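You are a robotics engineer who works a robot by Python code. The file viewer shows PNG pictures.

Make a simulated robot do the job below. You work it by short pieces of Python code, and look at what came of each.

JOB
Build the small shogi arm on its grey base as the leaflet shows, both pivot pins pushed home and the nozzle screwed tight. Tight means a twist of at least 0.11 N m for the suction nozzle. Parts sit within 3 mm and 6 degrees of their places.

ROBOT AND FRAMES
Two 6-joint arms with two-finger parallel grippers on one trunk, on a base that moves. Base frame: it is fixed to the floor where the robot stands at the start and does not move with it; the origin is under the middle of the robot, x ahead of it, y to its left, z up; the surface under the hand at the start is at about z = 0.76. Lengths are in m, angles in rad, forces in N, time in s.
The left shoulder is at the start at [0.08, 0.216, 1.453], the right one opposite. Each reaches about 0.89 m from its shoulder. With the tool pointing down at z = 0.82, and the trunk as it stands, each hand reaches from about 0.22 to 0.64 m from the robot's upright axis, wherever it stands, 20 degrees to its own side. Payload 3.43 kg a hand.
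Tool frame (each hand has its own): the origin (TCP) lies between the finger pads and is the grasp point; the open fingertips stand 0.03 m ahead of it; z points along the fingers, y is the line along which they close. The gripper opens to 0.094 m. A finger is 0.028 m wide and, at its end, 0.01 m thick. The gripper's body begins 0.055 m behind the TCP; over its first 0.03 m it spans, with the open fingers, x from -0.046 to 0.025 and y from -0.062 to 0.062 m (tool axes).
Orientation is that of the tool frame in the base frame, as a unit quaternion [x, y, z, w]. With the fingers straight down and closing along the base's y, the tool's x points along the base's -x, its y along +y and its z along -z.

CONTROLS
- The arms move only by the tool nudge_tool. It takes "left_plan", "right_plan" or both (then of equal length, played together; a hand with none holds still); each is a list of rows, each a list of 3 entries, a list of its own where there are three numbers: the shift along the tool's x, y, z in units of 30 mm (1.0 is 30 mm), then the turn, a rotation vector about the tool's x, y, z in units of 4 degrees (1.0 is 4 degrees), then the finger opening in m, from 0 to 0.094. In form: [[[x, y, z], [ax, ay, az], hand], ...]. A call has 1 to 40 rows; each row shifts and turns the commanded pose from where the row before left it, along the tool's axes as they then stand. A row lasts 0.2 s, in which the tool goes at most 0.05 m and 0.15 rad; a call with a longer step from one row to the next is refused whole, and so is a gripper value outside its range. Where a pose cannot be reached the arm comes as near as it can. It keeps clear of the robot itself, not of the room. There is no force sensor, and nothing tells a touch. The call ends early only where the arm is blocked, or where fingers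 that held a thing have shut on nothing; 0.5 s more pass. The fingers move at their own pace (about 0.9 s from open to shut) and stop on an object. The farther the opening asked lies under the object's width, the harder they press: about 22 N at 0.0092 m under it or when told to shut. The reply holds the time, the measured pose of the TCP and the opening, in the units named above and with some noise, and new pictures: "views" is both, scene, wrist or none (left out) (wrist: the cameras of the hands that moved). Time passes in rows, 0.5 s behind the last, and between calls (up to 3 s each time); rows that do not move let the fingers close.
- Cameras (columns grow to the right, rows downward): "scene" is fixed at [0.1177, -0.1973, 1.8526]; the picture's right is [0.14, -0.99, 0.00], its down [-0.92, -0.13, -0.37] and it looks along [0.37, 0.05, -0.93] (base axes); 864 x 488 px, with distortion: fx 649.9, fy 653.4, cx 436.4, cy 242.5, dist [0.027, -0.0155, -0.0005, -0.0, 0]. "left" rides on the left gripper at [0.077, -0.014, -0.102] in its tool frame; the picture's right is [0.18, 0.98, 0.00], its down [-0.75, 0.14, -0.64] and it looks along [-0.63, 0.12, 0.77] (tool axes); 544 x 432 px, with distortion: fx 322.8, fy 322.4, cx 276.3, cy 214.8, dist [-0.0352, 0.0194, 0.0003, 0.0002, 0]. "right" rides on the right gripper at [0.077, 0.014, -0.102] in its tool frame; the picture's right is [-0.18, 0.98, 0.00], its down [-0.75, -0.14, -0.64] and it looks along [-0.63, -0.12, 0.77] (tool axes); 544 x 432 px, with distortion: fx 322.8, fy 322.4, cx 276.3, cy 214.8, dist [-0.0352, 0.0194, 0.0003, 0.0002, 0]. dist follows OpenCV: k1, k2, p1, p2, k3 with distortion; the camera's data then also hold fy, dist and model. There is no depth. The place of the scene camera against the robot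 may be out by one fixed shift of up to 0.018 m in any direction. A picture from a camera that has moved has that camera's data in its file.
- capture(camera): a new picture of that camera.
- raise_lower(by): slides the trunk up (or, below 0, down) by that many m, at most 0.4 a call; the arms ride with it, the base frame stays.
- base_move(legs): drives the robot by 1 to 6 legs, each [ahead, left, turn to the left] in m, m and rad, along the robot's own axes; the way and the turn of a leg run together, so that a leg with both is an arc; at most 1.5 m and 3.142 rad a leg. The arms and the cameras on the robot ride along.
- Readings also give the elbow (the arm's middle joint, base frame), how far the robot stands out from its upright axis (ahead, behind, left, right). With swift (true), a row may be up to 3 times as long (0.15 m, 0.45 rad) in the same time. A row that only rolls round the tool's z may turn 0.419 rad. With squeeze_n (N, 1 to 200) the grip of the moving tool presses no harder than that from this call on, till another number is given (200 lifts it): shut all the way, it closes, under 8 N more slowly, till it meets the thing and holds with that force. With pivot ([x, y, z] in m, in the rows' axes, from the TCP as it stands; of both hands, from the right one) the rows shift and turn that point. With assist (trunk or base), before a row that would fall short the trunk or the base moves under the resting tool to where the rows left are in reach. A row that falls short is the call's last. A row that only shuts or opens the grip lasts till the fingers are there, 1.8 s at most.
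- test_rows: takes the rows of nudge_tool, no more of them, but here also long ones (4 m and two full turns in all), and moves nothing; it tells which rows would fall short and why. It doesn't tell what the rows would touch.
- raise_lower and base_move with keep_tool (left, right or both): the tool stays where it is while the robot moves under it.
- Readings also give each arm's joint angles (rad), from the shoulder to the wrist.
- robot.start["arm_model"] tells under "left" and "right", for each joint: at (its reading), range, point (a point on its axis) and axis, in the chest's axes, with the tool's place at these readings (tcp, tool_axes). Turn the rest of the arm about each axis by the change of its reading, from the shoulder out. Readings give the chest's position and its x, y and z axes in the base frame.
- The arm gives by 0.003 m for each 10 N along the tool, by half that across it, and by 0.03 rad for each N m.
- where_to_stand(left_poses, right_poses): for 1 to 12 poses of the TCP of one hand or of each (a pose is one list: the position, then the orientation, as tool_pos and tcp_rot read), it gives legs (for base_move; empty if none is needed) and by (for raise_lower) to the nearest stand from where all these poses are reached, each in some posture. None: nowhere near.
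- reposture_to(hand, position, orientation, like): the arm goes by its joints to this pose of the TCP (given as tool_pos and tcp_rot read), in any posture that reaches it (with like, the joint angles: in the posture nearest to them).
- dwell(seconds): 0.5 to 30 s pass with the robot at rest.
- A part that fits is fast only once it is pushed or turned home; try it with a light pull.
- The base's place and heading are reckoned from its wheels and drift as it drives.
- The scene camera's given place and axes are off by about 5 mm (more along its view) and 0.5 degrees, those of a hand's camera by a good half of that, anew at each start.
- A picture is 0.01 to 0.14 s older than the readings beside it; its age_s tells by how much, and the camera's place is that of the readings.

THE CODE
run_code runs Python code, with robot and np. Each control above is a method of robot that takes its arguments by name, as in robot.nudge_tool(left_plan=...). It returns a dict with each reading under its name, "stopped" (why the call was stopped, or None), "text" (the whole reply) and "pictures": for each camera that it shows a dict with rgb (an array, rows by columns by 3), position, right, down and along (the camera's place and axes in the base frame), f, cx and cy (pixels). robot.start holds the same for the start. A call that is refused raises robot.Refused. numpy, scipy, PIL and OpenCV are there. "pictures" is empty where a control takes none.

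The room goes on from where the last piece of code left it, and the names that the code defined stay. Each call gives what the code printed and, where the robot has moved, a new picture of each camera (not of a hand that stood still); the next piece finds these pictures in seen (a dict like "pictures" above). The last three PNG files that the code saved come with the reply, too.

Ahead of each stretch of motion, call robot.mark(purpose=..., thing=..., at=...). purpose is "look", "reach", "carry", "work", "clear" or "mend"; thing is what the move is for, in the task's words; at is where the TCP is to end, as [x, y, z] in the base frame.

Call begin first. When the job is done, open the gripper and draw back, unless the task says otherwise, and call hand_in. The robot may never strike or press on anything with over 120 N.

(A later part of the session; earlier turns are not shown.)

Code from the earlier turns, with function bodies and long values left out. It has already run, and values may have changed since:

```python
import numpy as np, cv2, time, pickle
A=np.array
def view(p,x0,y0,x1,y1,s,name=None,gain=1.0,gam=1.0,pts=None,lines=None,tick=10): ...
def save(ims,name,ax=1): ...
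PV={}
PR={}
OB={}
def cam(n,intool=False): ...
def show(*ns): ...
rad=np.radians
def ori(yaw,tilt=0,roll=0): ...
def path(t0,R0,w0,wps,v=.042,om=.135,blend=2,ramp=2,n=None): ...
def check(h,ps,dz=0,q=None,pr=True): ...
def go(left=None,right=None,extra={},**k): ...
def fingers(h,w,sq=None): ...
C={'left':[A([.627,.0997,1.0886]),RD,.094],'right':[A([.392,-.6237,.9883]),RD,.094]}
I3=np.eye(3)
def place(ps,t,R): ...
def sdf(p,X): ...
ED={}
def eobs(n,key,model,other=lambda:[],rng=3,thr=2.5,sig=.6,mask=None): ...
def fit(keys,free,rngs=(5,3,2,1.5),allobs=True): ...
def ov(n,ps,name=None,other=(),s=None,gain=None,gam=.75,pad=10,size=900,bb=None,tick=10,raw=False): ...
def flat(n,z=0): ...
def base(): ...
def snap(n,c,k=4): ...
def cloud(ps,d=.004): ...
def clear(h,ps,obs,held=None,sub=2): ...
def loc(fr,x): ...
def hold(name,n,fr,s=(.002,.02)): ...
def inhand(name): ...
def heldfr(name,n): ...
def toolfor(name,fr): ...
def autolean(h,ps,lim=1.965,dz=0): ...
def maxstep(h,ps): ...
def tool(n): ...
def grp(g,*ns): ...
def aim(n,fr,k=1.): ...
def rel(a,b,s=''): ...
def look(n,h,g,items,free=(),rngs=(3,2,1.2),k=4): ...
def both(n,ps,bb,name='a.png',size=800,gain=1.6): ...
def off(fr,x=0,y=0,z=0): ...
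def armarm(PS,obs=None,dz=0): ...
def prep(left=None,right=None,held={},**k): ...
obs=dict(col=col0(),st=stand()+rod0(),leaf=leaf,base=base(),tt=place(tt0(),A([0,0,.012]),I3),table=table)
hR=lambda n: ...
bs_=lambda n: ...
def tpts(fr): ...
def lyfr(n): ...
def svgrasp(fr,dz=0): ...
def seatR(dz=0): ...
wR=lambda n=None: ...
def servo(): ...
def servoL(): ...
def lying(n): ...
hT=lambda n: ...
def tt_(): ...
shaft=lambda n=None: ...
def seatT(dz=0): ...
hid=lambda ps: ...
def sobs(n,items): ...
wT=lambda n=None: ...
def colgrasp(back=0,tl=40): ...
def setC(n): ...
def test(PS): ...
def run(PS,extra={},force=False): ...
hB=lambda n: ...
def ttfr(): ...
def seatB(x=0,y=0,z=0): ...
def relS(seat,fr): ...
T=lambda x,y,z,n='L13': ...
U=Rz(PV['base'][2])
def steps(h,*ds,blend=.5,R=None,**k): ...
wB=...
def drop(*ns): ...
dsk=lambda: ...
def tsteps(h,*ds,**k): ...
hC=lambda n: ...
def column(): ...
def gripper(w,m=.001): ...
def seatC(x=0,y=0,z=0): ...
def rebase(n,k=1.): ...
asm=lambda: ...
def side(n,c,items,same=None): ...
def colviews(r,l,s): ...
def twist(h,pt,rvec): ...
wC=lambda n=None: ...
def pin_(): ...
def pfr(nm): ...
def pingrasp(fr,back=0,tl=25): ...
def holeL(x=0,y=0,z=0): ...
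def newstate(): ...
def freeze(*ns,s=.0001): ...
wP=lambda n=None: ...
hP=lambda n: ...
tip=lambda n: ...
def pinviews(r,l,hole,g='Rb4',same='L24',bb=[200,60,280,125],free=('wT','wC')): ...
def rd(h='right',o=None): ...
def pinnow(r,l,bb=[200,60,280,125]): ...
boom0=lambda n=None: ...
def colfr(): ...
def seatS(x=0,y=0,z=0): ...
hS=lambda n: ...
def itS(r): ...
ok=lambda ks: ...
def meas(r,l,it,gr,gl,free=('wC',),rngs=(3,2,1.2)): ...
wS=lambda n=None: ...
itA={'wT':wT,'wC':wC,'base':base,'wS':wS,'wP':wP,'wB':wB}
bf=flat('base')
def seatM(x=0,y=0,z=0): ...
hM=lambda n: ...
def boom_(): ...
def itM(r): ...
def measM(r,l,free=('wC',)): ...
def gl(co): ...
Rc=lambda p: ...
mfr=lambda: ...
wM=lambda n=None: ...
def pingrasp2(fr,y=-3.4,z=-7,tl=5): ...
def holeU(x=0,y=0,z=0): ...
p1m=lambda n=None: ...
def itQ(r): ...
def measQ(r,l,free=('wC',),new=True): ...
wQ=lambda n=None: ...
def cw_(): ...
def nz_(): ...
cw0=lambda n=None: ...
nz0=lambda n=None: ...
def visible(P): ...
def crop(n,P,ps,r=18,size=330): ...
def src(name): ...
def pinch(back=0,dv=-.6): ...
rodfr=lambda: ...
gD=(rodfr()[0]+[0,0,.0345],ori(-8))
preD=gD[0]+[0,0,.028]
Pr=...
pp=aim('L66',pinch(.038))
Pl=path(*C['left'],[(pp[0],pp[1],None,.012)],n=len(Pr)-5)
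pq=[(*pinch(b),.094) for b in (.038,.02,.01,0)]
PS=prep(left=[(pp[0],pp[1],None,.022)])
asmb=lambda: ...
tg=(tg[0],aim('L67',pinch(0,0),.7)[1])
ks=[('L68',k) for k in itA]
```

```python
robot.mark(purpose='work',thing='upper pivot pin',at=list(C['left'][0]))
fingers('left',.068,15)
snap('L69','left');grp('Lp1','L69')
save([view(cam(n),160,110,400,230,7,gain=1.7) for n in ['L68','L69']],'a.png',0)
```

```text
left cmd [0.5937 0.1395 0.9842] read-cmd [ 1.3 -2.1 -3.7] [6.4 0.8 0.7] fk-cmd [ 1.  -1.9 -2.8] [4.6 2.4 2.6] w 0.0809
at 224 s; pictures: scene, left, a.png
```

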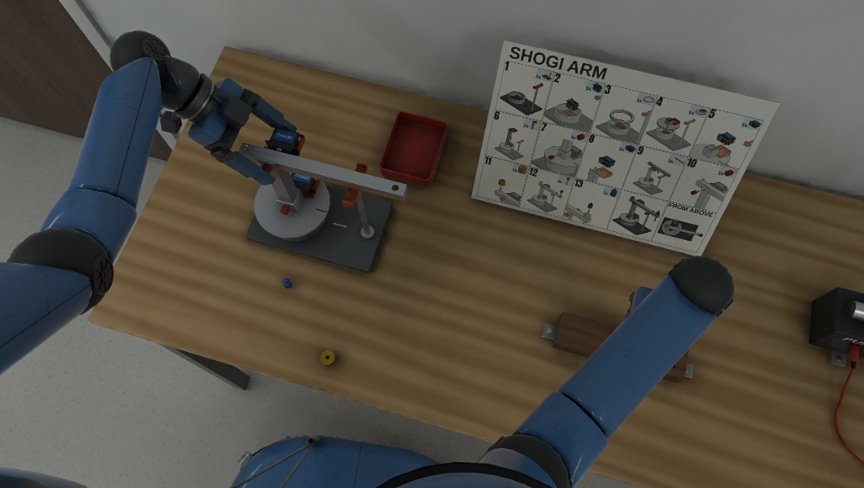

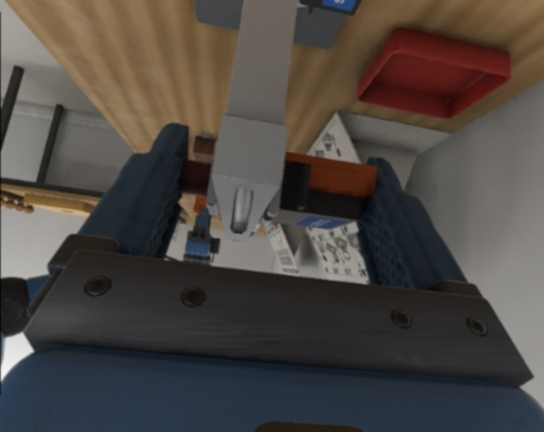

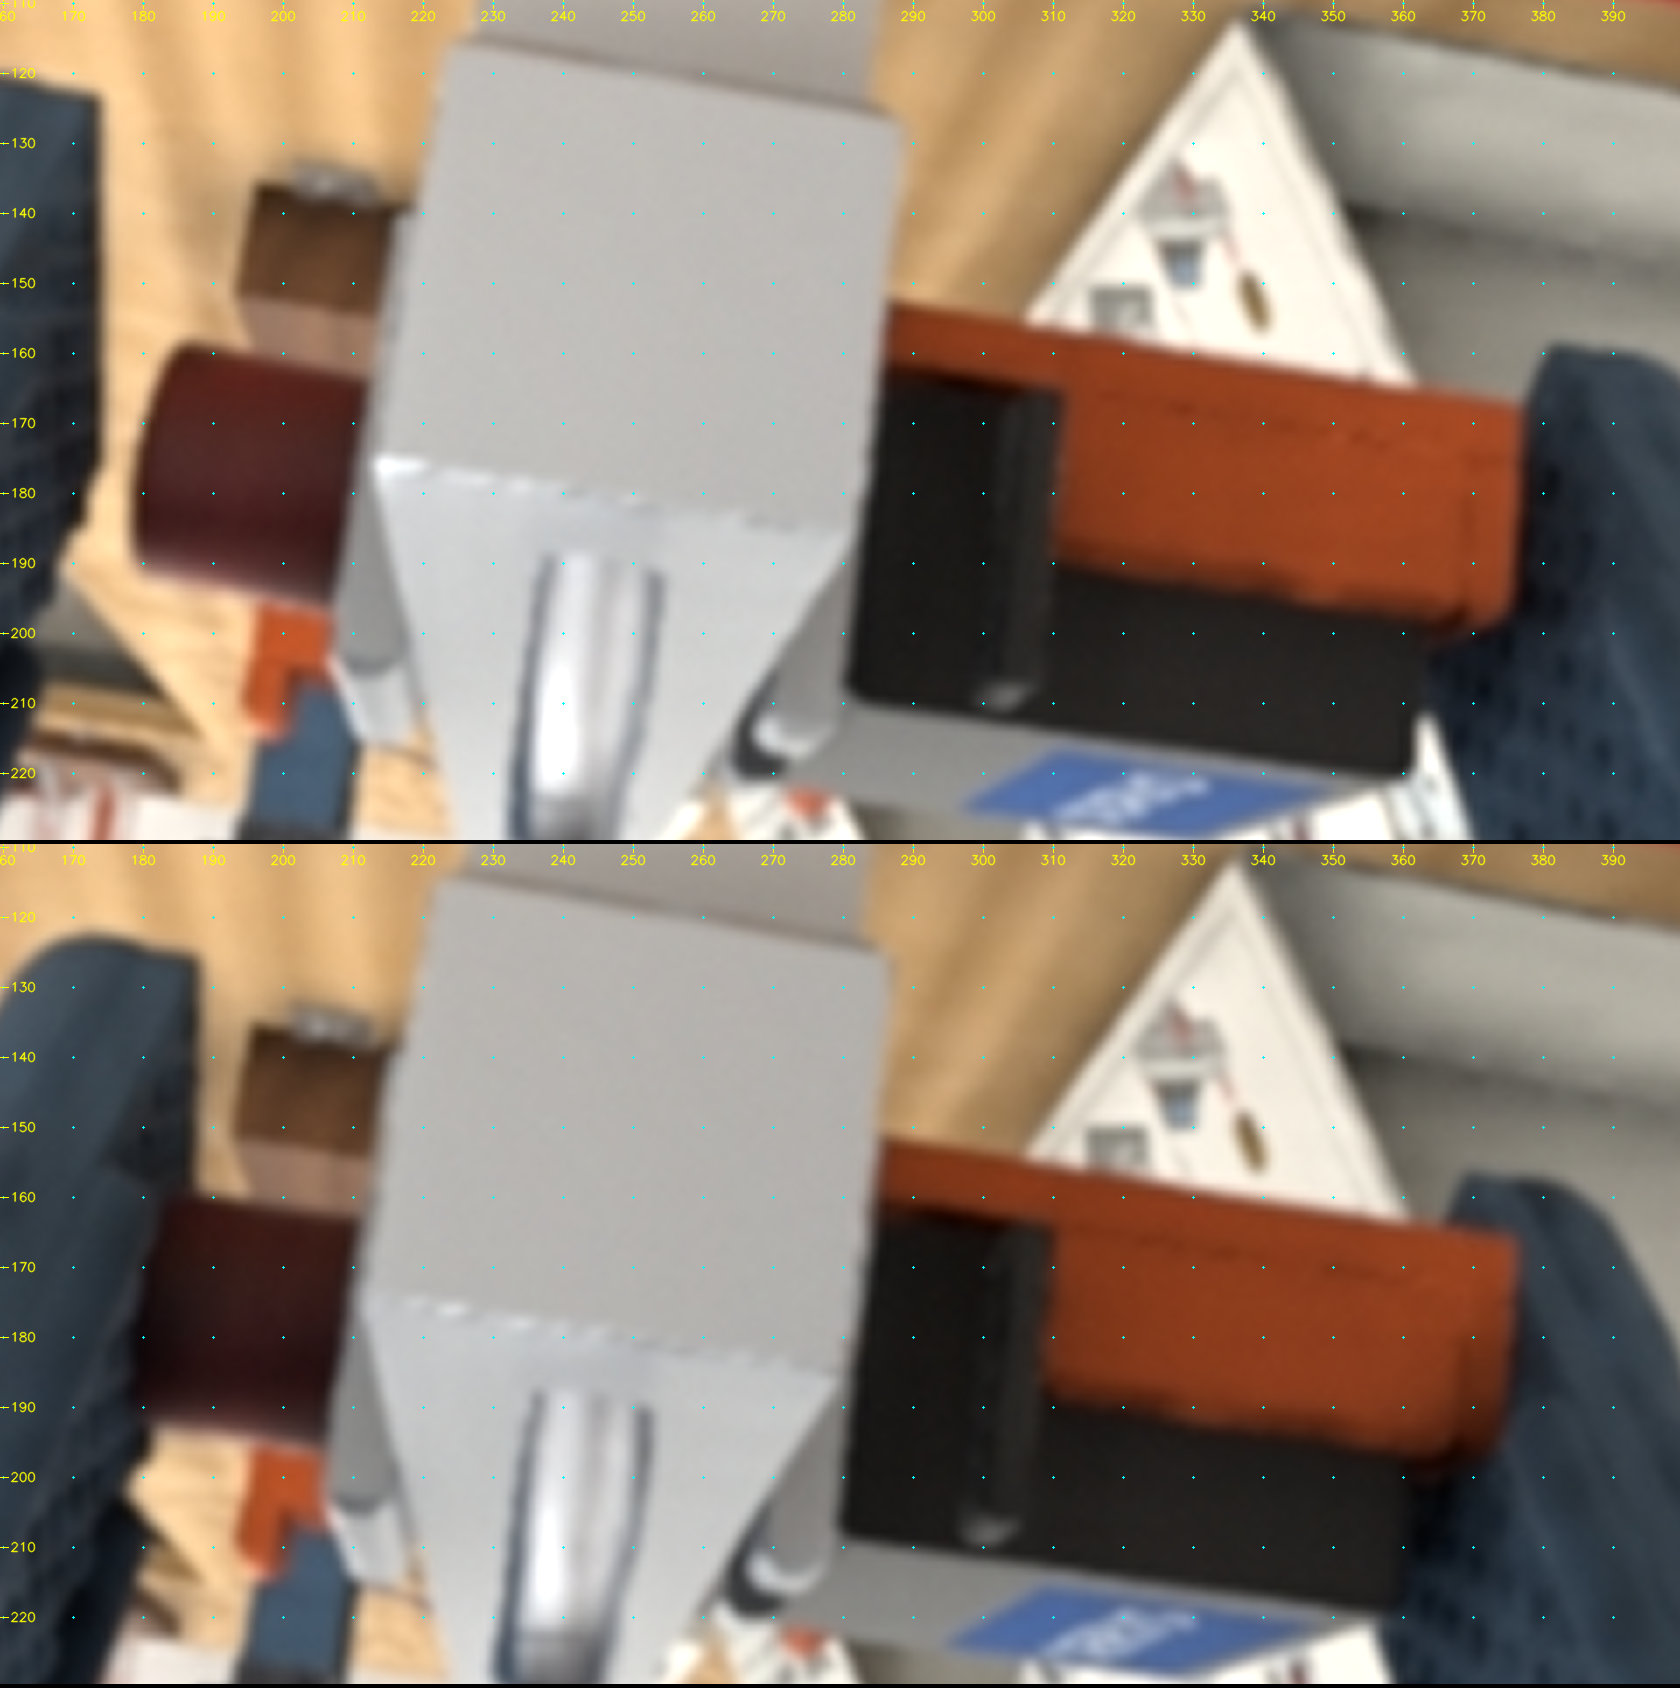

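```python
t,R,w=C['left']
robot.mark(purpose='clear',thing='upper pivot pin',at=list(t-R[:,2]*.045))
fingers('left',.094,200)
snap('L70','left');grp('Lp1','L70')
save([view(cam(n),160,110,400,230,7,gain=1.7) for n in ['L68','L70']],'a.png',0)
gW=(flat('cw')[0]+[0,0,.037],ori(-98));preW=gW[0]+[0,0,.024]
PS=prep(left=[(t-R[:,2]*.045,None,None,.017),(A([.50,.17,1.02]),ori(-98,28),.07,.035),(A([.365,.05,.89]),gW[1],.046,.045),(preW+[.003,0,.016],None,.044,.028),(preW,None,None,.011)],blend=.6)
clear('left',PS['left'][2:],obs);print(test(PS))
```

```text
left cmd [0.5937 0.1395 0.9842] read-cmd [ 0.3 -2.2 -4.3] [6.5 1.8 3.3] fk-cmd [ 0.  -2.  -2.8] [4.9 2.3 2.8] w 0.094
lean [0, 0, 0, 1, 1, 1, 1, 1, 0, 0, 0, 0, 0, 0, 0, 0]
left 16 rows err 0.0000 margin [1.2  1.07 0.77 2.15 0.04 1.23] end [-0.67 -0.07  1.49  0.   -1.42 -1.04] elbow [0.09 0.21 1.11] minz 1.11 maxdq 0.21
  step 0.042 0.093
left clear {'fing-col': (3.9, 0), 'fing-boom': (-1.4, 4), 'fing-small': (13.4, 15), 'fing-table': (29.0, 15)}
arm-arm 0.240 @14 links-obs 0.110 @10
left clear {'fing-col': (10.1, 3), 'fing-boom': (-1.4, 2), 'fing-small': (13.4, 13), 'fing-table': (29.0, 13)}
every row is in reach
at 226 s; pictures: scene, left, a.png
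```

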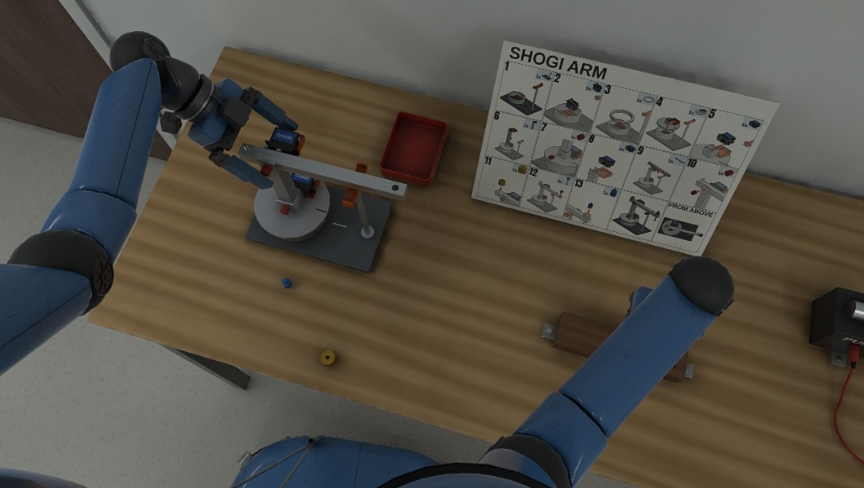

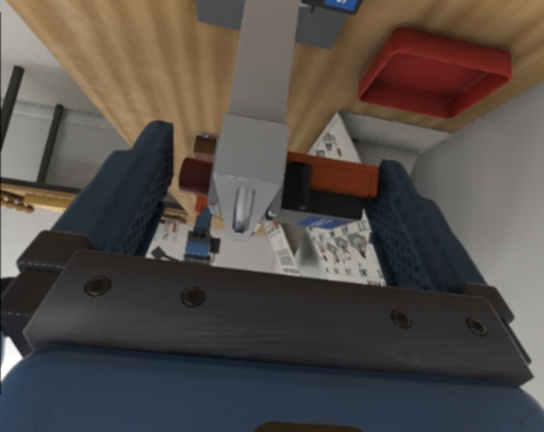

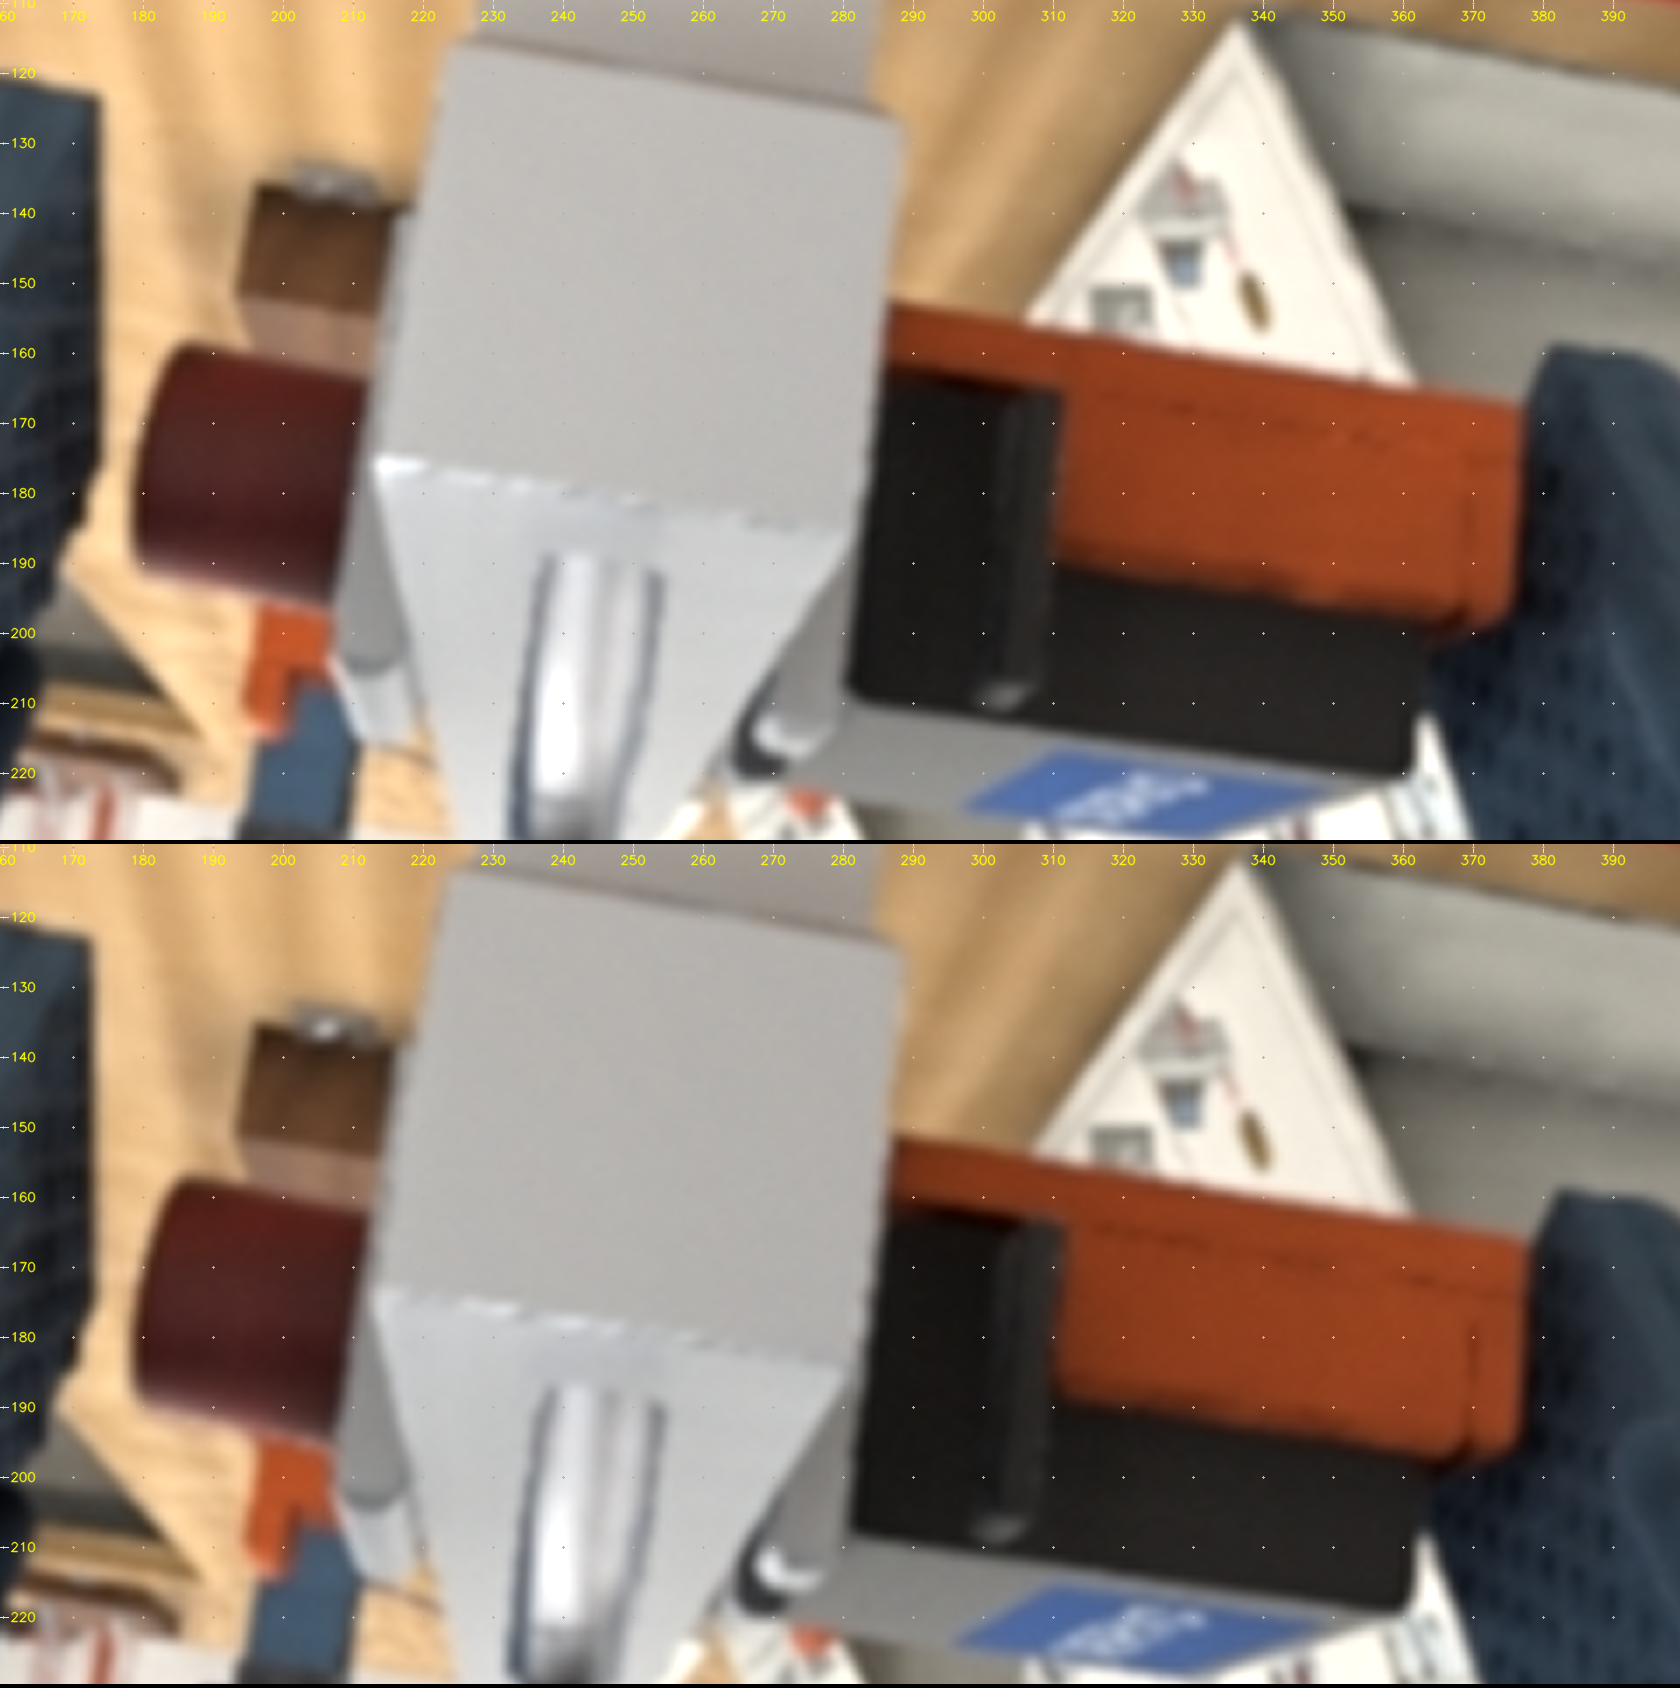

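```python
PS=prep(left=[(t-R[:,2]*.075,None,None,.02),(A([.51,.18,1.035]),ori(-98,35),.07,.038),(A([.365,.05,.89]),gW[1],.046,.045),(preW+[.003,0,.016],None,.044,.028),(preW,None,None,.011)],blend=.6)
clear('left',PS['left'][3:],obs)
dmin=min(min(sdf(p,cloud(place(gripper(w_,0)[1:],t_,R_),.003)).min() for p in obs['boom']) for t_,R_,w_ in PS['left']);print(dmin)
if dmin>.014:
    robot.mark(purpose='reach',thing='counterweight',at=list(gW[0]))
    run(PS)
    look('L71','left','Lc1',{'cw':cw0,'nz':nz0,'base':lambda n:base()},free=('g_Lc1',),rngs=(8,5,3,2,1.2))
    rel(gW,tool('L71'),'tool vs grasp')
    ov('L71',cw0()+nz0()+base(),'a.png',size=1500,bb=[0,0,544,300])
```

```text
lean [0, 0, 0, 1, 2, 3, 4, 3, 2, 1, 0, 0, 0, 0, 0, 0, 0]
left 17 rows err 0.0000 margin [1.2  1.07 0.77 2.14 0.05 1.23] end [-0.67 -0.07  1.49  0.   -1.42 -1.04] elbow [0.09 0.21 1.11] minz 1.11 maxdq 0.21
  step 0.043 0.112
left clear {'fing-col': (3.9, 0), 'fing-boom': (13.4, 5), 'fing-small': (13.4, 16), 'fing-table': (29.0, 16)}
arm-arm 0.240 @15 links-obs 0.110 @11
left clear {'fing-col': (20.0, 4), 'fing-boom': (13.4, 2), 'fing-small': (13.4, 13), 'fing-table': (29.0, 13)}
0.013434712711487416
at 226 s; pictures: none, as the robot has not moved
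```

```python
PS=prep(left=[(t-R[:,2]*.082,None,None,.021),(A([.51,.185,1.04]),ori(-98,37),.07,.038),(A([.365,.05,.89]),gW[1],.046,.045),(preW+[.003,0,.016],None,.044,.028),(preW,None,None,.011)],blend=.6)
robot.mark(purpose='reach',thing='counterweight',at=list(gW[0]))
run(PS)
look('L71','left','Lc1',{'cw':cw0,'nz':nz0,'base':lambda n:base()},free=('g_Lc1',),rngs=(8,5,3,2,1.2))
rel(gW,tool('L71'),'tool vs grasp')
ov('L71',cw0()+nz0()+base(),'a.png',size=1500,bb=[0,0,544,300])
```

```text
lean [0, 0, 1, 2, 3, 5, 6, 5, 3, 1, 0, 0, 0, 0, 0, 0, 0]
left 17 rows err 0.0000 margin [1.2  1.07 0.76 2.14 0.05 1.23] end [-0.67 -0.07  1.49  0.   -1.42 -1.04] elbow [0.09 0.21 1.11] minz 1.11 maxdq 0.21
  step 0.044 0.121
left clear {'fing-col': (3.9, 0), 'fing-boom': (17.4, 6), 'fing-small': (13.4, 16), 'fing-table': (29.0, 16)}
arm-arm 0.240 @15 links-obs 0.110 @11
left cmd [0.3295 0.0178 0.82  ] read-cmd [ 1.1 -0.7 -0.3] [ 3.2  5.4 -2. ] fk-cmd [ 0.4 -0.4  0.4] [ 4.3  5.6 -3.6] w 0.0449
rms 0.35 n 200 N 12
d_L71 [ 0.2  0.  -0.3 -0.2 -0.9 -0.3] +- [0.5 0.5 0.5 1.5 1.4 1.4]
g_Lc1 [ 0.8  0.1 -1.3 -0.6 -3.5 -1.3] +- [0.5 0.6 0.6 2.7 1.9 1.6]
tool vs grasp mm [ -0.11   1.51 -22.32] deg [0.09 0.18 0.23]
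at 230 s; pictures: scene, left, a.png
```

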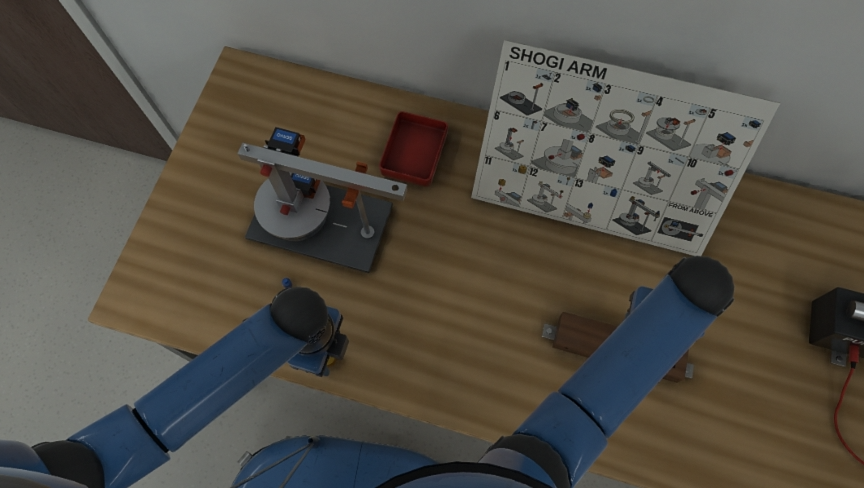

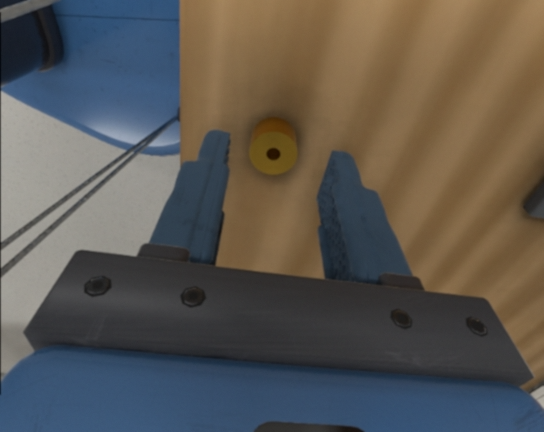

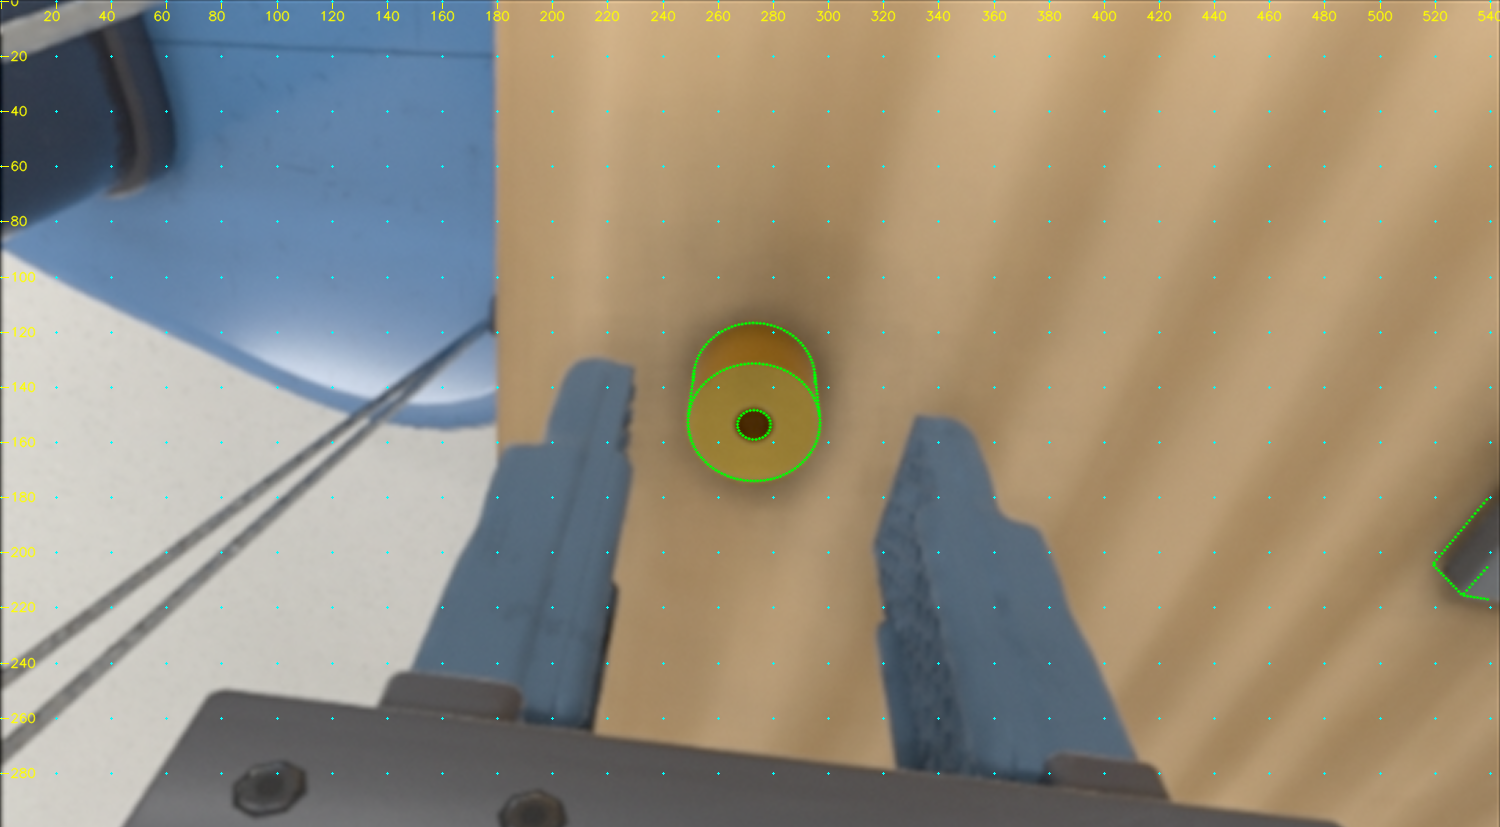

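```python
tg=aim('L71',gW);tg=(tg[0],aim('L71',gW,.5)[1])
go(left=[(tg[0]+[0,0,.008],tg[1],.038,.01),(tg[0],None,None,.005)])
fingers('left',0.)
look('L72','left','Lc1',{'base':lambda n:base()},rngs=(4,2,1.2))
hold('hW','L72',flat('cw'),[.002,.002,.0003,.004,.004,1e-5]);hW=lambda n:place(cw_(),*heldfr('hW',n))
eobs('L72','hW',lambda:hW('L72'));fit([('L72','hW')],['hW'],(4,2,1.2),False);show('hW');rel((np.zeros(3),I3),inhand('hW'))
both('L72',hW('L72')+base(),[210,110,340,230],size=700)
newstate();snap('S28','scene');sobs('S28',itA);ks=[('S28',k) for k in itA]
for k in ['wC','wM']: PR[k]=(PV[k].copy(),A([.0002,.0002,.0001,.01,.01,.01]) if k=='wC' else A([.0002,.0002,.0001,.004,.003,.01]))
fit(ks,['d_S28','wC','wM'],(2,1.2),False);show('wC','wM')
pegfr=lambda x=0,y=0,z=0:off(mfr(),x+PV['bm'][4]*1e3,y,z+PV['bm'][3]*1e3)
rel(bf,pegfr(),'peg')
both('S28',asmb(),[220,115,420,245],name='b.png',size=950)
```

```text
left cmd [0.328  0.0182 0.7977] read-cmd [-0.  -2.2 -2.8] [ 4.8  6.  -6.8] fk-cmd [-1.5 -1.8 -1.6] [ 7.3  7.6 -5.6] w 0.0389
left cmd [0.328  0.0182 0.7977] read-cmd [ 0.1 -2.1 -2.6] [ 4.8  6.  -6.8] fk-cmd [-1.  -2.2 -1. ] [ 6.   6.1 -5.6] w 0.0232
Traceback (most recent call last):
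  File "code167", line 4, in <module>
    look('L72','left','Lc1',{'base':lambda n:base()},rngs=(4,2,1.2))
    ~~~~^^^^^^^^^^^^^^^^^^^^^^^^^^^^^^^^^^^^^^^^^^^^^^^^^^^^^^^^^^^^
  File "code31", line 13, in look
    fit([(n,k) for k in items],['d_'+n,*free],rngs);show('d_'+n,*free)
    ~~~^^^^^^^^^^^^^^^^^^^^^^^^^^^^^^^^^^^^^^^^^^^^
ValueError: zero-size array to reduction operation maximum which has no identity
at 232 s; pictures: scene, left
```

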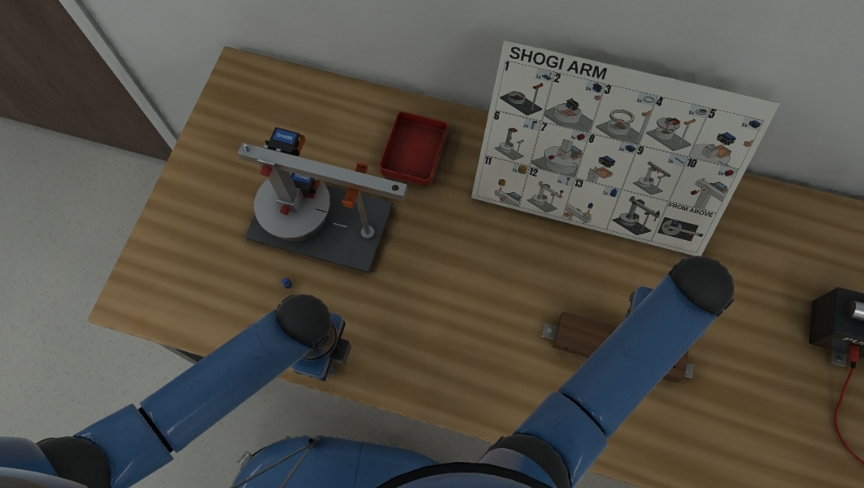

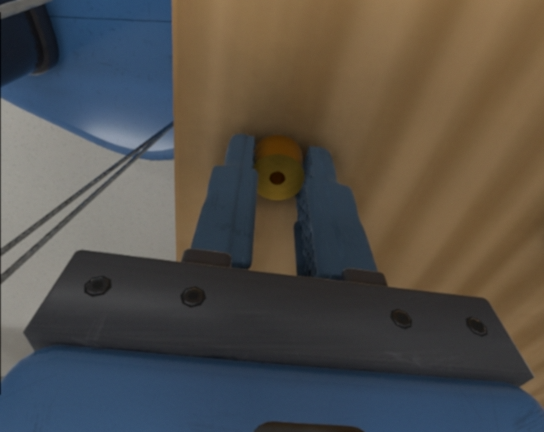

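```python
ED.pop(('L72','base'),None)
hold('hW','L72',flat('cw'),[.001,.002,.0005,.004,.004,1e-5]);hW=lambda n:place(cw_(),*heldfr('hW',n))
eobs('L72','hW',lambda:hW('L72'));fit([('L72','hW')],['hW'],(4,2,1.2),False);show('hW');rel((np.zeros(3),I3),inhand('hW'))
both('L72',hW('L72')+base(),[210,110,340,230],size=700)
newstate();snap('S28','scene');sobs('S28',itA);ks=[('S28',k) for k in itA]
for k in ['wC','wM']: PR[k]=(PV[k].copy(),A([.0002,.0002,.0001,.01,.01,.01]) if k=='wC' else A([.0002,.0002,.0001,.004,.003,.01]))
fit(ks,['d_S28','wC','wM'],(2,1.2),False);show('wC','wM')
pegfr=lambda x=0,y=0,z=0:off(mfr(),x+PV['bm'][4]*1e3,y,z+PV['bm'][3]*1e3)
rel(bf,pegfr(),'peg')
both('S28',asmb(),[220,115,420,245],name='b.png',size=950)
```

```text
rms 0.37 n 138 N 6
hW [-1.4  0.5  0.3 -0.3 -2.6  0. ] +- [0.1 0.2 0.3 3.3 3.5 0. ]
 mm [ 1.76  0.12 34.93] deg [135.86 117.52  -0.08]
rms 0.29 n 817 N 18
wC [-0.5  0.   0.9 -8.2 10.5  1.7] +- [0.2 0.2 0.1 1.5 1.6 4.4]
wM [ -0.    0.6  -0.   20.5 -10.3   9.9] +- [0.2 0.1 0.1 3.5 2.7 4.4]
peg mm [-34.52   1.16 220.27] deg [ 0.79 -0.28  0.34]
at 232 s; pictures: a.png, b.png
```

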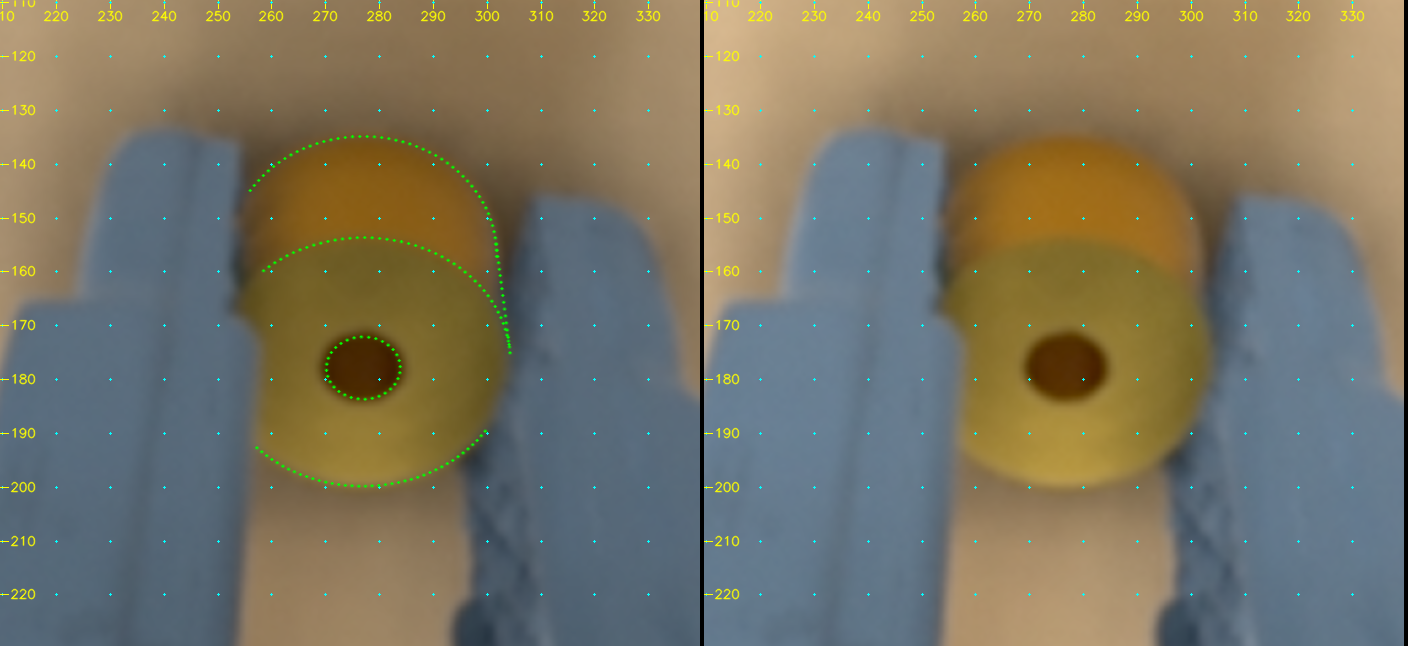

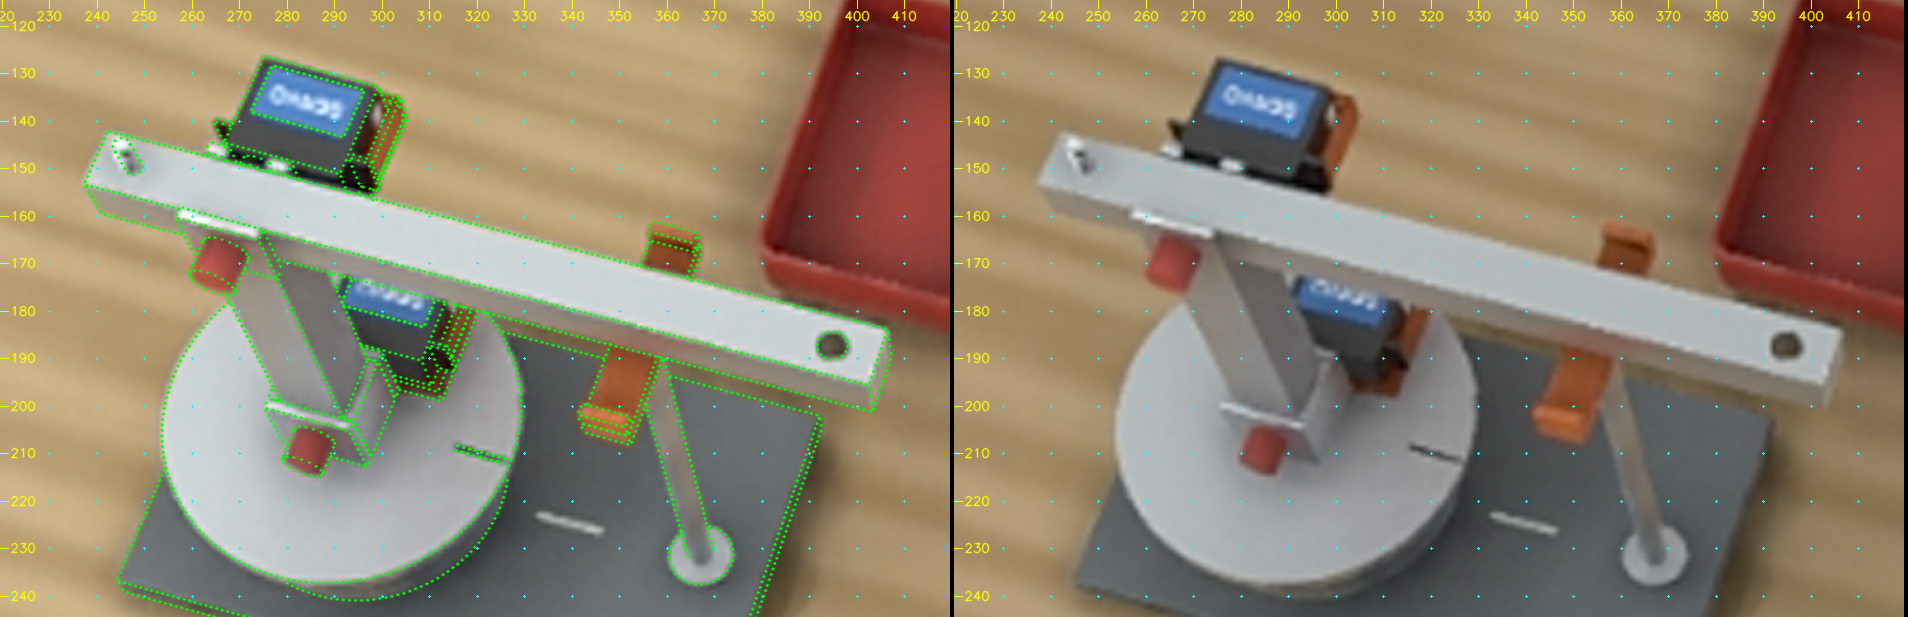

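```python
PV['cwm'][2]=.0033;freeze('hW');drop('L72','L71')
obs['small']=nz0();obs['boom']=wM()[:2];obs['col']=wC()+wS()[:5]+wQ()[:1]
seatW=lambda z=0:(pegfr()[0]+[0,0,z*1e-3],I3)
pre=toolfor('hW',seatW(23));t=C['left'][0]
PS=prep(left=[(t+[.004,.003,.03],None,None,.016),(A([.43,.08,.93]),None,None,.046),(A([.53,.14,1.035]),pre[1],None,.044),(pre[0]+[-.004,0,.014],None,None,.025),(pre[0],None,None,.008)],held={'left':place(cw_()[:1],*inhand('hW'))})
robot.mark(purpose='carry',thing='counterweight',at=list(toolfor('hW',seatW())[0]))
run(PS)
def measW(l,s_,first=False):
    newstate();snap(l,'left');grp('Lc2',l);snap(s_,'scene')
    it=dict(itA,hW=lambda:hW(l))
    for n in [l,s_]: sobs(n,it)
    ks=[(n,k) for n in [l,s_] for k in it];g_=['g_Lc2'] if first else []
    fit(ks,['d_'+l,*g_],(6,4,3) if first else (4,3),False);fit(ks,['d_'+l,*g_,'d_'+s_],(2,1.2),False);show('d_'+l,*g_)
    f_=heldfr('hW',l);rel(pegfr(),(f_[0],f_[1]@U),'cw')
    both(l,hW(l)+asmb(),[200,90,380,250],size=800);both(s_,hW(l)+asmb(),[215,105,315,185],name='b.png',size=800);drop(l,s_)
drop('S28','S27','L67','L68')
measW('L73','S29',True)
```

```text
lean [0, 0, 0, 0, 0, 0, 0, 1, 2, 3, 3, 3, 2, 1, 0]
left 15 rows err 0.0000 margin [1.2  1.08 0.84 2.86 0.05 1.4 ] end [-0.11  0.47  1.45 -0.   -1.93 -1.6 ] elbow [0.28 0.19 1.17] minz 1.11 maxdq 0.09
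  step 0.046 0.019
left clear {'fing-table': (11.0, 0), 'held-table': (6.0, 0), 'fing-col': (22.4, 9), 'held-col': (19.9, 9), 'fing-boom': (13.8, 14), 'held-boom': (9.2, 14)}
arm-arm 0.241 @0 links-obs 0.097 @4
left cmd [0.5847 0.1594 1.0372] read-cmd [ 1.6 -1.4 -2.2] [ 2.2  6.1 -2.7] fk-cmd [ 1.5 -3.3 -0.3] [ 1.6  4.6 -3.9] w 0.0232
rms 0.47 n 1189 N 12
rms 0.36 n 1861 N 18
d_L73 [ 0.3 -0.1 -0.2  0.9  0.6  0.2] +- [0.5 0.5 0.5 1.3 1.3 1.4]
g_Lc2 [ 1.1 -0.4 -0.7  3.5  2.3  0.6] +- [0.5 0.5 0.6 1.4 1.4 1.5]
cw mm [ 2.4   2.84 20.1 ] deg [-1.36  0.61 -0.39]
at 236 s; pictures: scene, left, a.png, b.png
```

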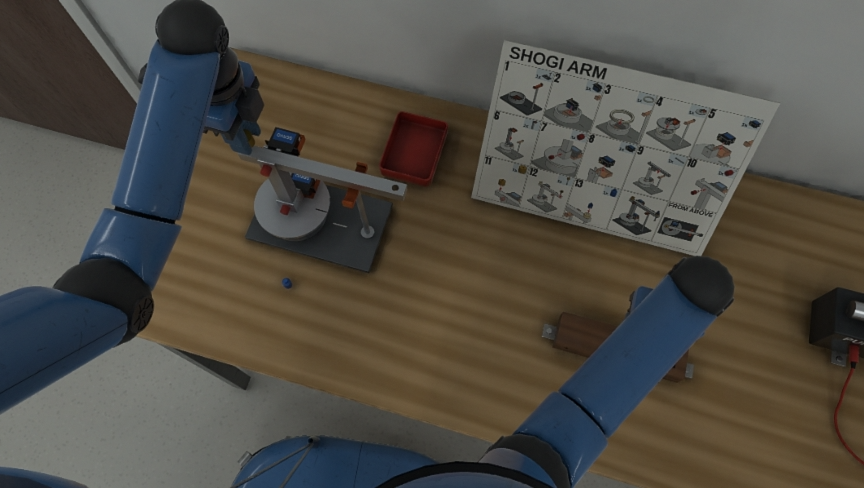

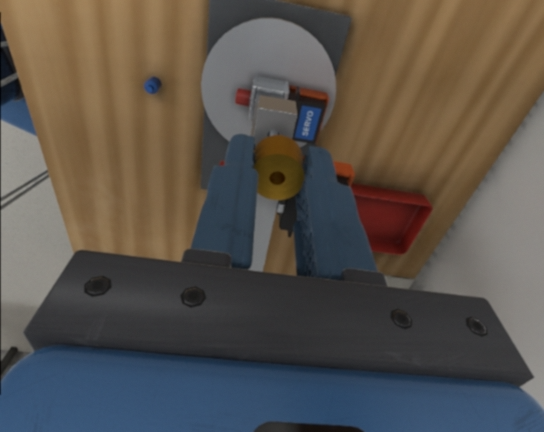

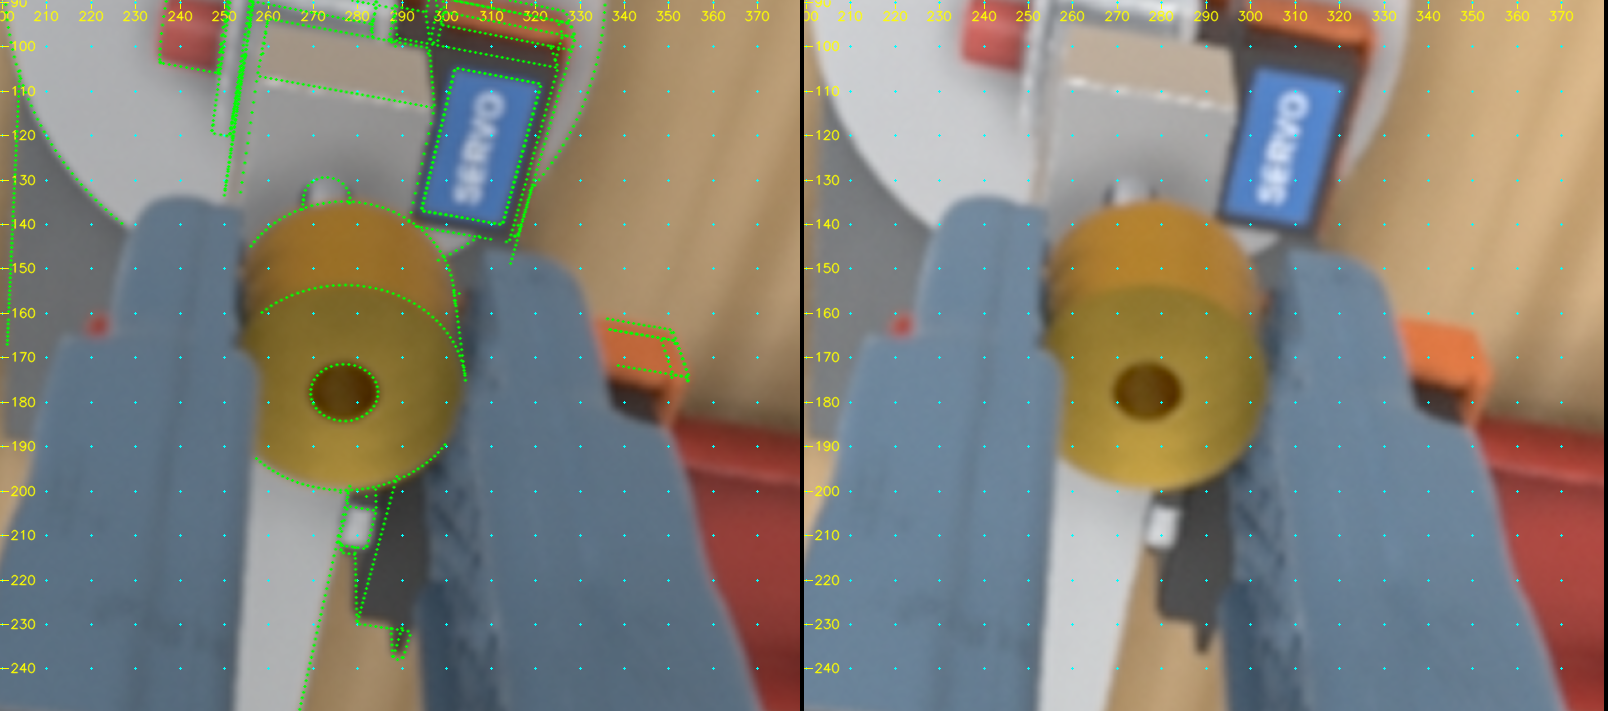

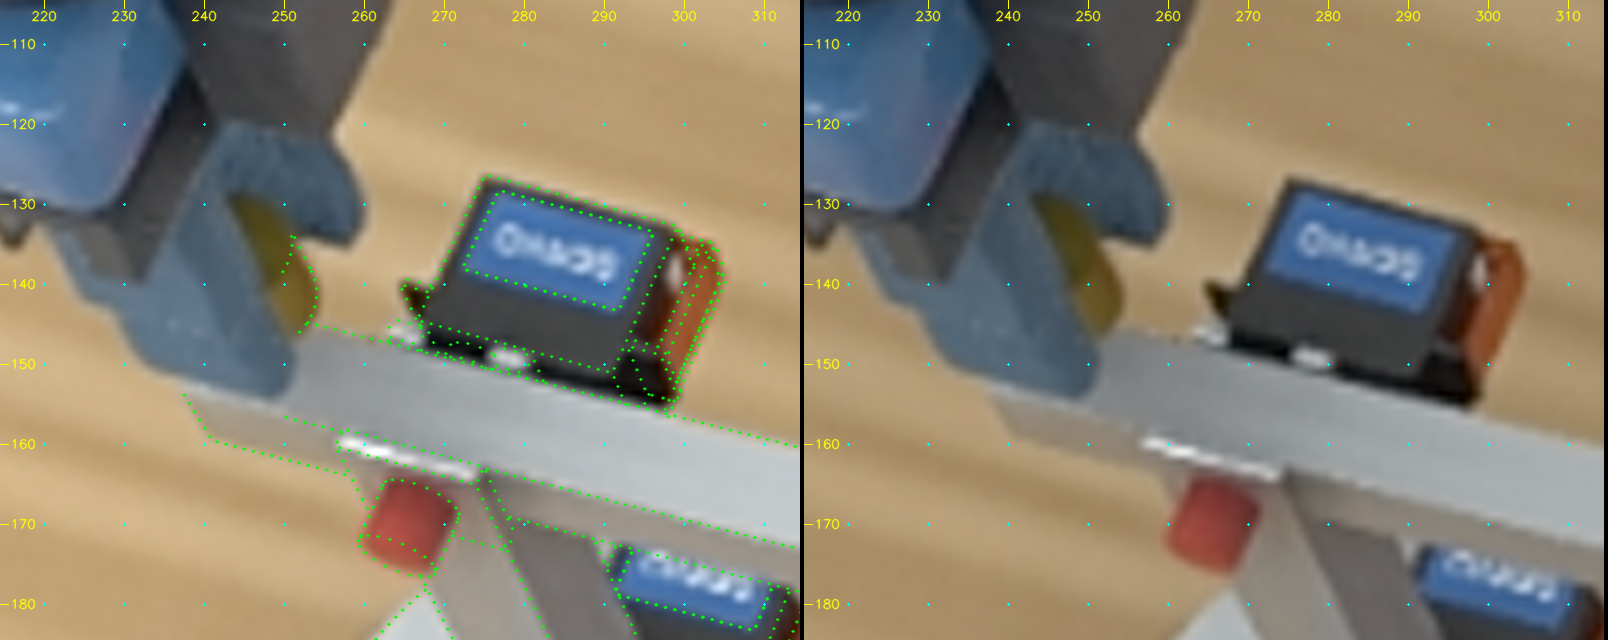

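```python
t1,R1=twist('left',heldfr('hW','L73')[0],U@rad(A([.5,-.3,0])))
go(left=[(t1+U@A([-2.2,-2.4,-3.3])*1e-3,R1,None,.003)])
measW('L74','S30')
```

```text
left cmd [0.5823 0.1622 1.0339] read-cmd [ 0.9 -3.5 -1.8] [ 9.5  6.8 -1.2] fk-cmd [-0.3 -2.7 -1.8] [11.3  9.1 -2.6] w 0.0232
rms 0.45 n 1066 N 6
rms 0.35 n 1762 N 12
d_L74 [-0.   0.1 -0.6  1.4 -0.4  0.8] +- [0.1 0.1 0.1 0.5 0.4 0.8]
cw mm [ 0.55 -0.56 16.35] deg [-0.96  0.77 -0.39]
at 237 s; pictures: scene, left, a.png, b.png
```

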